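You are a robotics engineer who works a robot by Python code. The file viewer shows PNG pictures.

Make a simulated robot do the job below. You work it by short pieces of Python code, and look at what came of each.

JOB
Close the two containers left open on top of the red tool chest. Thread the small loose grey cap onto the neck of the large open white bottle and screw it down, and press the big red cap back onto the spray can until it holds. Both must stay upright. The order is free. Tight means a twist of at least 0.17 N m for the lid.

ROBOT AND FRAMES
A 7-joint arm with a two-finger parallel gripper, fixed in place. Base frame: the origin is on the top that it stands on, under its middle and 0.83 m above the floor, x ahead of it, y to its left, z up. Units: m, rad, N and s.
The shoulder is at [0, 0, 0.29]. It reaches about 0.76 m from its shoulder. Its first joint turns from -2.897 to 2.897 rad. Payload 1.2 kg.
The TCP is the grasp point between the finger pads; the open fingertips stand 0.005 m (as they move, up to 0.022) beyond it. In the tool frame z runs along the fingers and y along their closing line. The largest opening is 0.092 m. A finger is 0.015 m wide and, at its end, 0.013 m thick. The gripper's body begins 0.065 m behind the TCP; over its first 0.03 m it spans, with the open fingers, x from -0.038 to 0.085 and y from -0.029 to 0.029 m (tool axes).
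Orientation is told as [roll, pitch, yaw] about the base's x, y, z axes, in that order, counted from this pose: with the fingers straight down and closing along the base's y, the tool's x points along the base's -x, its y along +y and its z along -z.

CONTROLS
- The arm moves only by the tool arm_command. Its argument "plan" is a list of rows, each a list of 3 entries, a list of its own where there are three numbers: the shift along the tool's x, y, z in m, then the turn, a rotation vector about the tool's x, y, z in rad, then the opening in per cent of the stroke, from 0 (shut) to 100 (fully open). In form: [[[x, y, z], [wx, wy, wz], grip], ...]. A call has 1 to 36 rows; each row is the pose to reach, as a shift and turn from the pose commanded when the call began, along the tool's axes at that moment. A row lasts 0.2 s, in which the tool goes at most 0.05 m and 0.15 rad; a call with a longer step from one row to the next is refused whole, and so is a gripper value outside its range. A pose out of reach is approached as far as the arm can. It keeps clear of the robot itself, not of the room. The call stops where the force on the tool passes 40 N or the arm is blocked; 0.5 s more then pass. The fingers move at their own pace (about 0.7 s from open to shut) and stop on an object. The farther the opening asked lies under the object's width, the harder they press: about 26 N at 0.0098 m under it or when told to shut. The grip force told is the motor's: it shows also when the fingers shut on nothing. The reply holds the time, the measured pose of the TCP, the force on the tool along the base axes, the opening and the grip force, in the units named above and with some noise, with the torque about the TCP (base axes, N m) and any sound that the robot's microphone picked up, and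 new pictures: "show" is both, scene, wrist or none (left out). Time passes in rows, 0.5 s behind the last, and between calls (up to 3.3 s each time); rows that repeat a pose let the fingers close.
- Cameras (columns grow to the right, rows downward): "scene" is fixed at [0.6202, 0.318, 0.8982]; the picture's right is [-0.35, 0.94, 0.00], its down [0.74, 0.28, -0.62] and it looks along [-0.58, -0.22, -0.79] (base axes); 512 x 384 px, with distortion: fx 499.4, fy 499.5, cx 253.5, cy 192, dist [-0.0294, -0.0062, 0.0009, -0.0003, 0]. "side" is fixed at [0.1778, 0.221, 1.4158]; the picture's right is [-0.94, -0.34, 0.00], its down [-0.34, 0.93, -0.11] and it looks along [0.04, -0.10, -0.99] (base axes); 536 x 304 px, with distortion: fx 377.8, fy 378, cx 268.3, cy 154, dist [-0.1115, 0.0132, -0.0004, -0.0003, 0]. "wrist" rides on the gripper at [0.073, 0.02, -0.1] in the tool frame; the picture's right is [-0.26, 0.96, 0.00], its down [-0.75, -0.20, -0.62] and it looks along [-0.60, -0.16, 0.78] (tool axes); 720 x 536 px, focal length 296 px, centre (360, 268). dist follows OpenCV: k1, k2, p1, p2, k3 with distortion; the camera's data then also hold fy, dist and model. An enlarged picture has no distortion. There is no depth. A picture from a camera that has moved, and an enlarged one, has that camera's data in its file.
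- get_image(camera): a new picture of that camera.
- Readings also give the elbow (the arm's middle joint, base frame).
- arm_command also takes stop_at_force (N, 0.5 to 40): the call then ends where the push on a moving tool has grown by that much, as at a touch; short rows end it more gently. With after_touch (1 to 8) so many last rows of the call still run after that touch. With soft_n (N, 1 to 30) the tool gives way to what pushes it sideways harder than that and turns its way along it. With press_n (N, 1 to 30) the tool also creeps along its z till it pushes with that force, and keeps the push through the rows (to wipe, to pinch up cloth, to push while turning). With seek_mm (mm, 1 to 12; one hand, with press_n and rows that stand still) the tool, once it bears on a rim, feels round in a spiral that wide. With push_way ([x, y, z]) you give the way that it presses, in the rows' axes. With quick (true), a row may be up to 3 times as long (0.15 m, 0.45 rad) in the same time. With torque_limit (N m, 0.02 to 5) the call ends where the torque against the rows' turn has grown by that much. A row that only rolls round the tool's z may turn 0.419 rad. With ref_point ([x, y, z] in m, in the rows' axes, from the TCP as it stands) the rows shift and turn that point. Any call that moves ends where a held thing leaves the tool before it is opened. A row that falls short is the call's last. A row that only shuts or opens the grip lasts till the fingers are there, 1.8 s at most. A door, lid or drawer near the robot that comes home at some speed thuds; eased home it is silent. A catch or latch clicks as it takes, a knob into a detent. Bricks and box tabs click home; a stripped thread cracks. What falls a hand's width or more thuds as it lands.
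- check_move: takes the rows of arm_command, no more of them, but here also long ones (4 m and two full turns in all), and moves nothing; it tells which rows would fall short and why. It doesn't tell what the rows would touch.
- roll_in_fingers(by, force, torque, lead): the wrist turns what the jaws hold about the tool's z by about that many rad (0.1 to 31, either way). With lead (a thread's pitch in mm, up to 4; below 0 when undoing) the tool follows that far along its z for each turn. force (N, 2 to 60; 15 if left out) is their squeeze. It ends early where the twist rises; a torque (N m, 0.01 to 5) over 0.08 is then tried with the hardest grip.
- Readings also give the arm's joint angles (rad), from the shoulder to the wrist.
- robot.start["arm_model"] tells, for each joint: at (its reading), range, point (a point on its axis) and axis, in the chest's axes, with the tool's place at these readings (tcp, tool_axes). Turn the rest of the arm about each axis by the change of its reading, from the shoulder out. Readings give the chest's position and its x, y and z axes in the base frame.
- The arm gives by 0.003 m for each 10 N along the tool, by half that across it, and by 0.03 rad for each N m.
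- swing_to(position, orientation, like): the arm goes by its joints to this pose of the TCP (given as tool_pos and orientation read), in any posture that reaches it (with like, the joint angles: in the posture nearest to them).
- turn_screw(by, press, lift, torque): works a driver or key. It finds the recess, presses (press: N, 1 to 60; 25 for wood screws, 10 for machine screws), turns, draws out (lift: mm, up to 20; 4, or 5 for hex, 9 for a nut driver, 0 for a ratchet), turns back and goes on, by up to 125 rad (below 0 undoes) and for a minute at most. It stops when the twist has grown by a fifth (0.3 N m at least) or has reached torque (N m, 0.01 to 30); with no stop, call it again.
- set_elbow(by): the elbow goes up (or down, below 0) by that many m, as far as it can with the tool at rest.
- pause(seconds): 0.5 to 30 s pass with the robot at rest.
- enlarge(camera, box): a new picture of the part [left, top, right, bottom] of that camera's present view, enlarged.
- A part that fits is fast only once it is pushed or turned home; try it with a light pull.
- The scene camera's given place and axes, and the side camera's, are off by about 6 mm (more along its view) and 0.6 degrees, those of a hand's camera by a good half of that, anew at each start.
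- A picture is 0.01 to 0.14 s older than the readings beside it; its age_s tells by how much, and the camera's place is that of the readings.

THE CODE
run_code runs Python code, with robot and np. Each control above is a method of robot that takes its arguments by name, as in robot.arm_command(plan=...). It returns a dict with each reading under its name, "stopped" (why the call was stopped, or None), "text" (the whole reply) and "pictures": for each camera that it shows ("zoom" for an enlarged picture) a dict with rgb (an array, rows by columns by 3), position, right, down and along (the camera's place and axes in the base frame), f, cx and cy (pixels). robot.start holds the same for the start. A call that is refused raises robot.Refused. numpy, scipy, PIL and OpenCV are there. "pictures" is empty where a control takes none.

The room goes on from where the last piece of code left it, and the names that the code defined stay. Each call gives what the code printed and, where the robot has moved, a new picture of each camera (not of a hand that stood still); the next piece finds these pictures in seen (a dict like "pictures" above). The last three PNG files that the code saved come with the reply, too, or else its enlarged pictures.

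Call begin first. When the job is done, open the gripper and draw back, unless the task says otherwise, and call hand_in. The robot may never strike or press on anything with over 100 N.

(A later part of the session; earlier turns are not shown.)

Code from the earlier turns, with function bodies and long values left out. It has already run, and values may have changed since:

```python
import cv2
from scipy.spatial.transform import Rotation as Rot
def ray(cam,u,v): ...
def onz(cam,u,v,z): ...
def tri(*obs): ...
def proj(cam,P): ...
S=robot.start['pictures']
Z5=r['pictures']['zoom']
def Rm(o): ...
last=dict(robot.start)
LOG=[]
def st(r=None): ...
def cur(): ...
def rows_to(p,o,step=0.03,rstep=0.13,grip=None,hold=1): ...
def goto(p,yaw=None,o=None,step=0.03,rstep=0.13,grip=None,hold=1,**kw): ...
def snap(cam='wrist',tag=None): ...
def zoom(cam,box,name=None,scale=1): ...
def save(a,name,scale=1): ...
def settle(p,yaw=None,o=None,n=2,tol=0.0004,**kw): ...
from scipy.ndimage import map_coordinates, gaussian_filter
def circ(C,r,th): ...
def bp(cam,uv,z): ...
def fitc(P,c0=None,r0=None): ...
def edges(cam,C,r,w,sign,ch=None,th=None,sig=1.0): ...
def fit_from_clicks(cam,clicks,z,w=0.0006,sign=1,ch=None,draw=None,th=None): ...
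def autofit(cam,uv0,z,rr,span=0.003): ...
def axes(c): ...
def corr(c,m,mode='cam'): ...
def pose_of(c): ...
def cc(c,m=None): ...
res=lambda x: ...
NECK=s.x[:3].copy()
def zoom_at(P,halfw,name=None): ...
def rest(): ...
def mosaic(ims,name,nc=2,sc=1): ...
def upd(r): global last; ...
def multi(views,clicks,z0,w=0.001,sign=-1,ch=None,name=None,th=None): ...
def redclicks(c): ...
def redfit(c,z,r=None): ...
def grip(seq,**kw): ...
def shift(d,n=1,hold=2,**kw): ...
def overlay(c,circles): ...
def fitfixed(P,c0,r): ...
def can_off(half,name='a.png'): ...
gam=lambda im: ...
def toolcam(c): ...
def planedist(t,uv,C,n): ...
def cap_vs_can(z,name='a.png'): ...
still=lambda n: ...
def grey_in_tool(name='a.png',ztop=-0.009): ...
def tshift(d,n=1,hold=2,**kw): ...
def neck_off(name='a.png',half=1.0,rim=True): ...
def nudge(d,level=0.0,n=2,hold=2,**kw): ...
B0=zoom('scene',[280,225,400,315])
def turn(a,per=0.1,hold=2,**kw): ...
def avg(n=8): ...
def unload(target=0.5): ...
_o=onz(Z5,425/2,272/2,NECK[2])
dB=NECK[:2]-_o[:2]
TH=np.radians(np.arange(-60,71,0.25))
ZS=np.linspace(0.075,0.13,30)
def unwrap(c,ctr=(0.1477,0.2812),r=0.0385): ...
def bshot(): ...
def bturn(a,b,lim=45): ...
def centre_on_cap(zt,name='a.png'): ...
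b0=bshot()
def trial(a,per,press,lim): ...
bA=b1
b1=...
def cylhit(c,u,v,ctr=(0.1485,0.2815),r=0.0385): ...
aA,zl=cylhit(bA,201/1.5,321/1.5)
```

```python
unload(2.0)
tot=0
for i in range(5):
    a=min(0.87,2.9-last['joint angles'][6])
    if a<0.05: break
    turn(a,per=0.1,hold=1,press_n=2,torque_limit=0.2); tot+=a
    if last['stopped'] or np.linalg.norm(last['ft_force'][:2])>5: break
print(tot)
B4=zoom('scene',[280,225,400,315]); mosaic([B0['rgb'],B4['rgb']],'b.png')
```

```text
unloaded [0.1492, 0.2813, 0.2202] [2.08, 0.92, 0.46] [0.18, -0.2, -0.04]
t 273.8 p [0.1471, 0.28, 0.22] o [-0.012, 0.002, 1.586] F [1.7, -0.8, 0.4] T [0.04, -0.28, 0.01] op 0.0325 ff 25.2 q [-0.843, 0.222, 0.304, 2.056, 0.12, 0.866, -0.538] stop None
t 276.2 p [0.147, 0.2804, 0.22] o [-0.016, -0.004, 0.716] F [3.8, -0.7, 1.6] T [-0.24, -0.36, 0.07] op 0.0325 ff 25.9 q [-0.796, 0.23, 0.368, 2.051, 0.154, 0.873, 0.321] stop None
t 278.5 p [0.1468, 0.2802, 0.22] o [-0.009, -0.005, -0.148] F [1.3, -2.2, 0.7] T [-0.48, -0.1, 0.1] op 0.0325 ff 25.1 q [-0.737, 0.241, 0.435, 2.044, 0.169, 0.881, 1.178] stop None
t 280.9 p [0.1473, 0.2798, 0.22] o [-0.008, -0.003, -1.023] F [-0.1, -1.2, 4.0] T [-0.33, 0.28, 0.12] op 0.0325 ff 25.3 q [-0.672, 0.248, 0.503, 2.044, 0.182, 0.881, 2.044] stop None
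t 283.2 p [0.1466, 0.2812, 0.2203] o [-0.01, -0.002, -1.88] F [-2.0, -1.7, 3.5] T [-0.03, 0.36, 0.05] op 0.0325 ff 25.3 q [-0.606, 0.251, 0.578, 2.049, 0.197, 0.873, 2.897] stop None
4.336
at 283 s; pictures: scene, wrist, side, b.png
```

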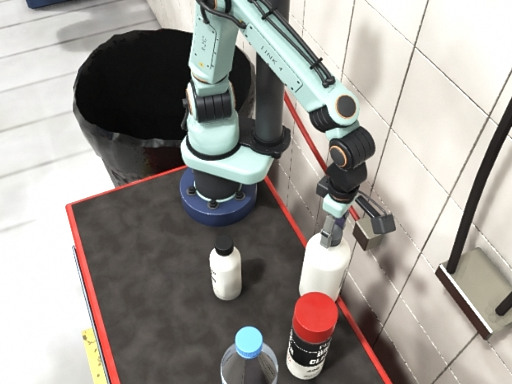

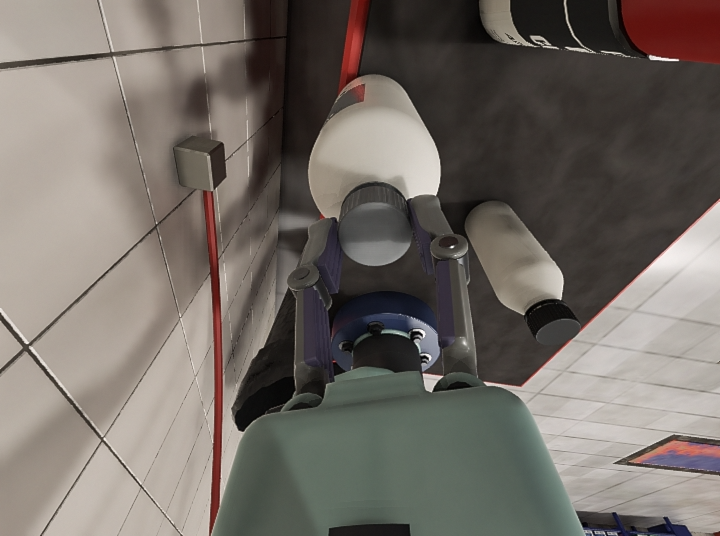

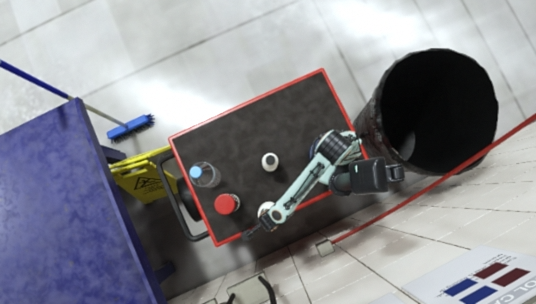

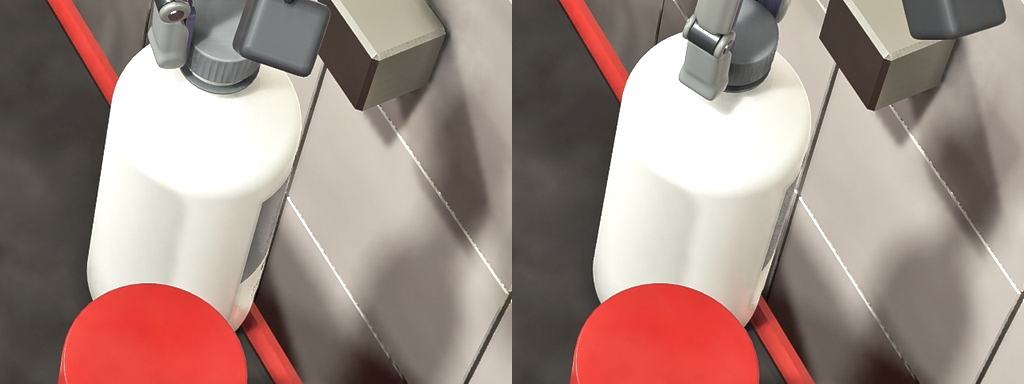

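```python
grip([22,26,30,34,38,44,50,56,56]); st()
shift([0,0,0.04],n=8,hold=0,stop_at_force=4); st()
shift([0,0,0.06],n=3); st()
goto([0.20,0.20,0.36],-0.5,hold=0,grip=100)
goto([0.27,0.05,0.36],1.2,hold=2); rest(); st()
zoom('scene',[290,210,380,278],'a.png',2)
zoom('scene',[255,215,395,384],'b.png',2)
c=zoom_at([0.21,0.29,0.18],150,'c.png')
```

```text
t 285.8 p [0.1467, 0.2818, 0.2198] o [-0.001, 0.001, -1.883] F [0.4, -0.4, 0.8] T [0.06, 0.0, 0.01] op 0.0516 ff 0.1 q [-0.614, 0.251, 0.579, 2.053, 0.211, 0.864, 2.899] stop None
t 287.9 p [0.1476, 0.281, 0.2581] o [-0.001, 0.003, -1.883] F [0.2, -0.3, -0.9] T [-0.01, 0.0, -0.01] op 0.0516 ff 0.0 q [-0.588, 0.175, 0.585, 1.977, 0.182, 1.009, 2.896] stop None
t 288.9 p [0.1475, 0.2833, 0.3189] o [-0.001, 0.001, -1.881] F [0.0, 0.5, 0.6] T [0.01, -0.02, 0.03] op 0.0516 ff 0.1 q [-0.567, 0.098, 0.588, 1.829, 0.159, 1.225, 2.885] stop None
t 295.6 p [0.2701, 0.0522, 0.3607] o [-0.003, 0.002, 1.204] F [0.2, -0.2, 0.4] T [-0.01, 0.02, -0.05] op 0.0917 ff 0.0 q [0.257, -0.094, 0.384, 1.857, -0.159, 1.367, -0.923] stop None
at 296 s; pictures: scene, wrist, side, a.png, b.png, c.png
```

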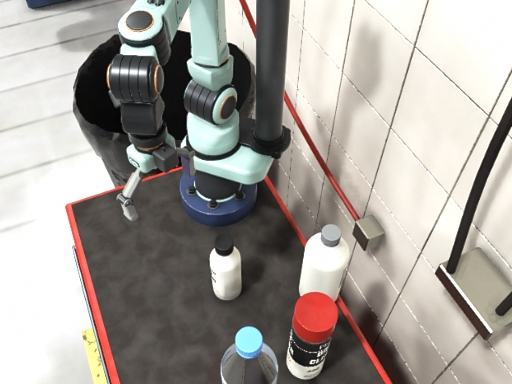

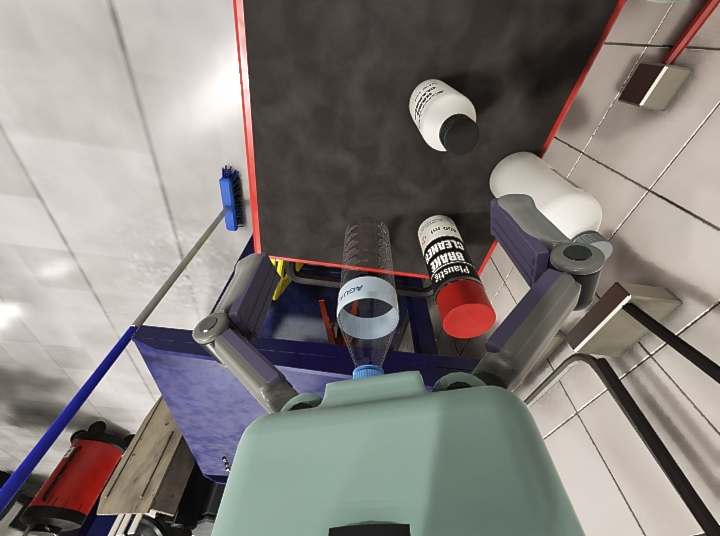

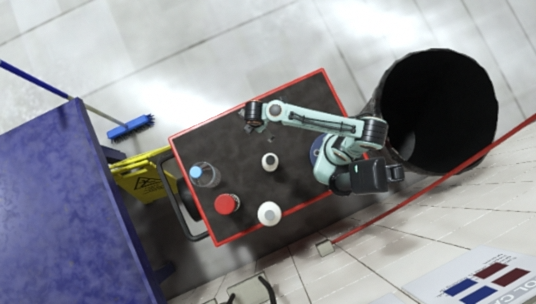

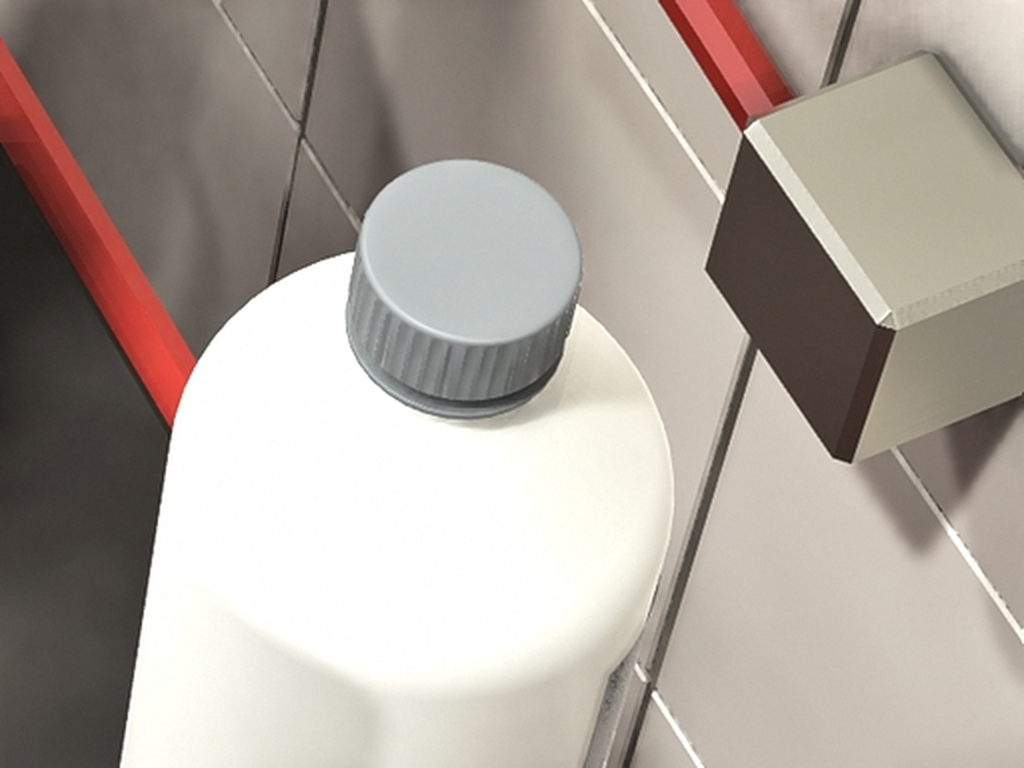

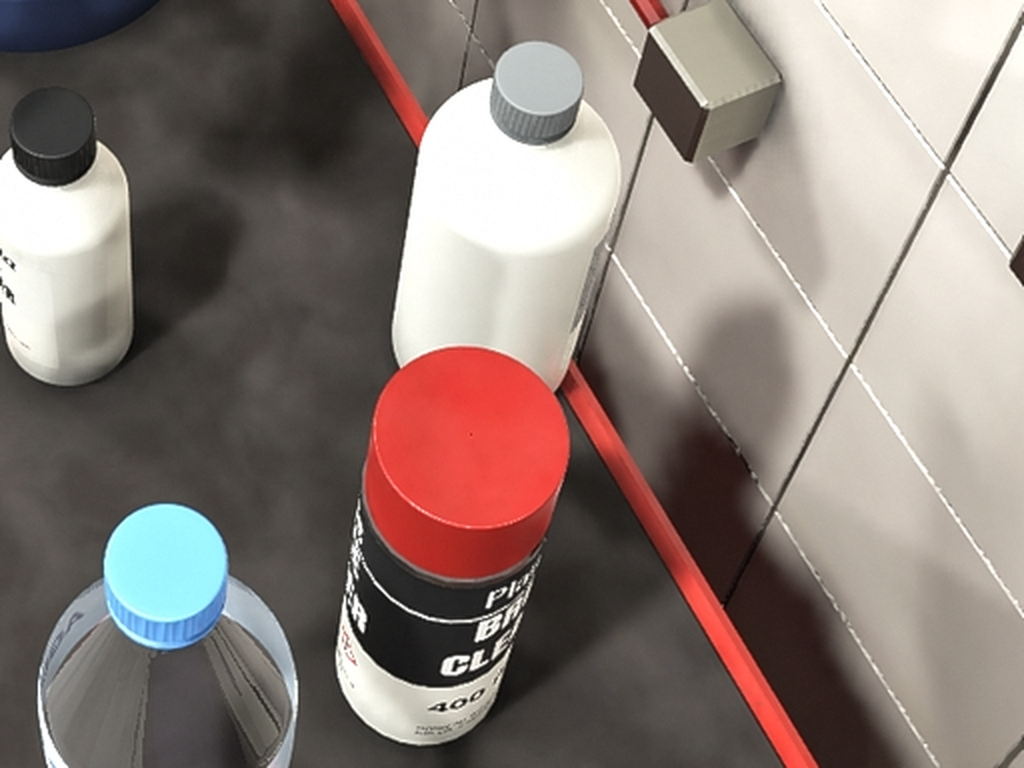

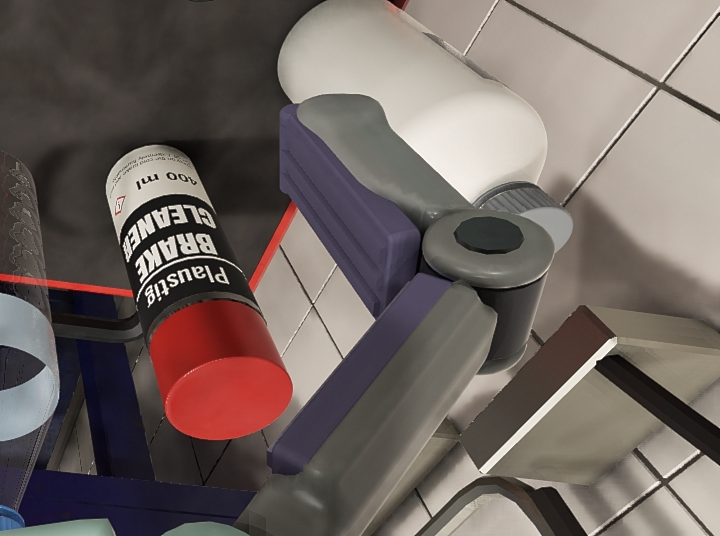

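```python
s0=snap('scene'); upd(robot.pause(seconds=5)); s1=snap('scene'); st()
d=cv2.GaussianBlur(np.abs(s0['rgb'].astype(float)-s1['rgb']).mean(2),(5,5),0); print('largest change',d.max())
print([l for t in LOG for l in t.split('\n') if 'heard' in l])
save(np.hstack([S['scene']['rgb'],s1['rgb']]),'a.png',1.4)
```

```text
t 300.6 p [0.2701, 0.0522, 0.3607] o [-0.003, 0.002, 1.202] F [-0.6, -0.7, 1.2] T [0.0, -0.01, -0.02] op 0.0917 ff 0.0 q [0.257, -0.094, 0.384, 1.857, -0.159, 1.367, -0.923] stop None
largest change 15.854166666666668
['heard: snap']
at 301 s; pictures: scene, wrist, side, a.png
```

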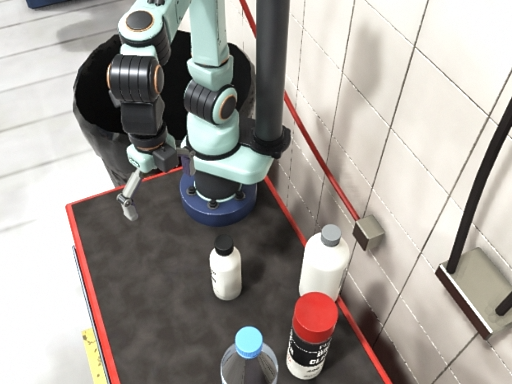

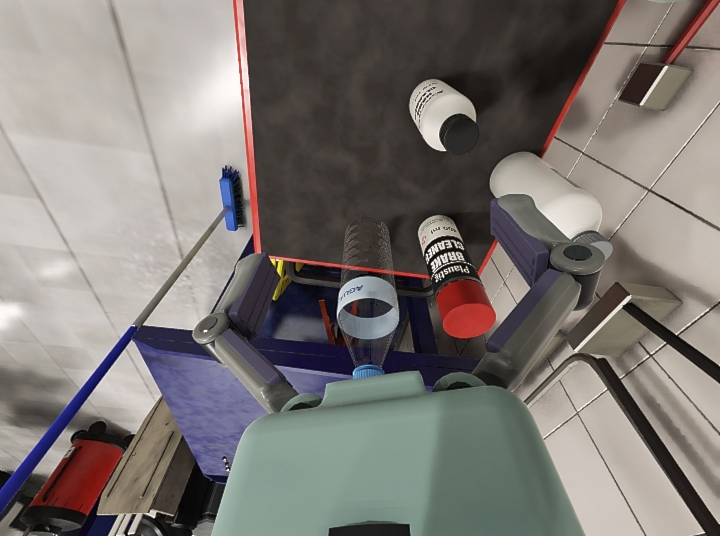

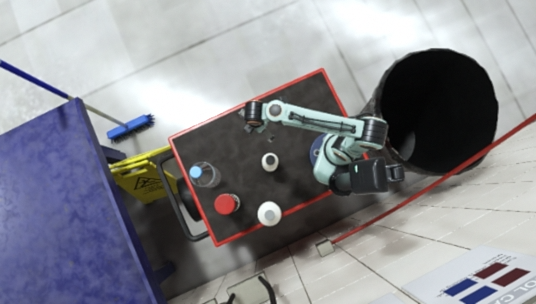

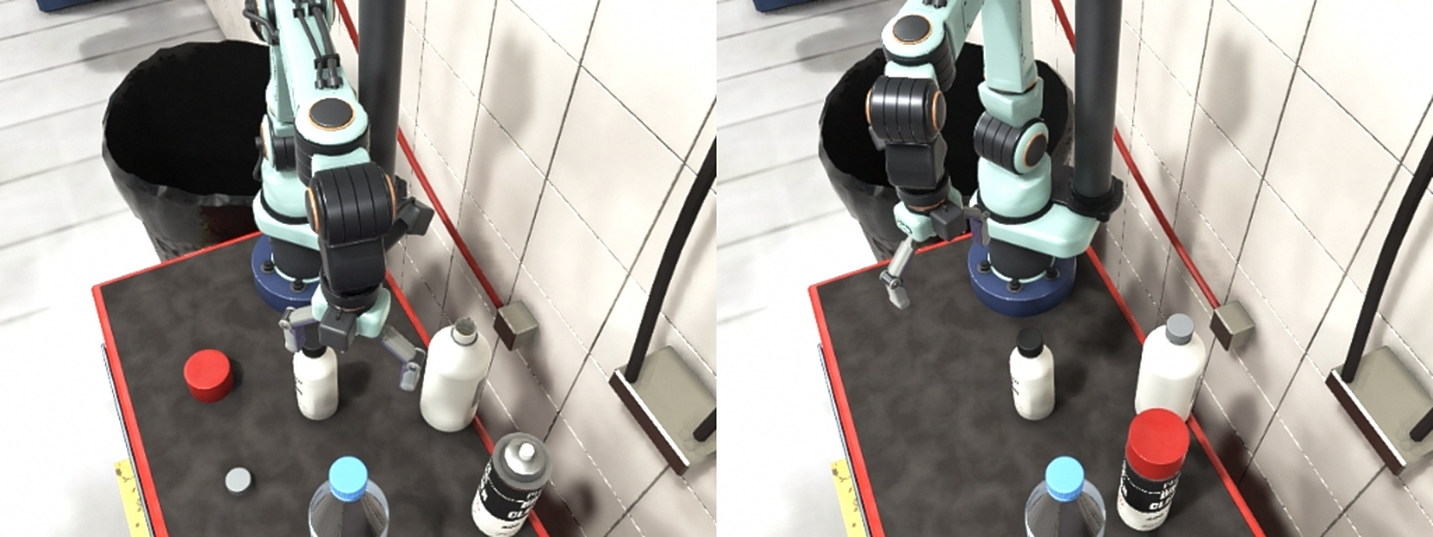

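Request:
hand_in()

```text
Handed in.
```

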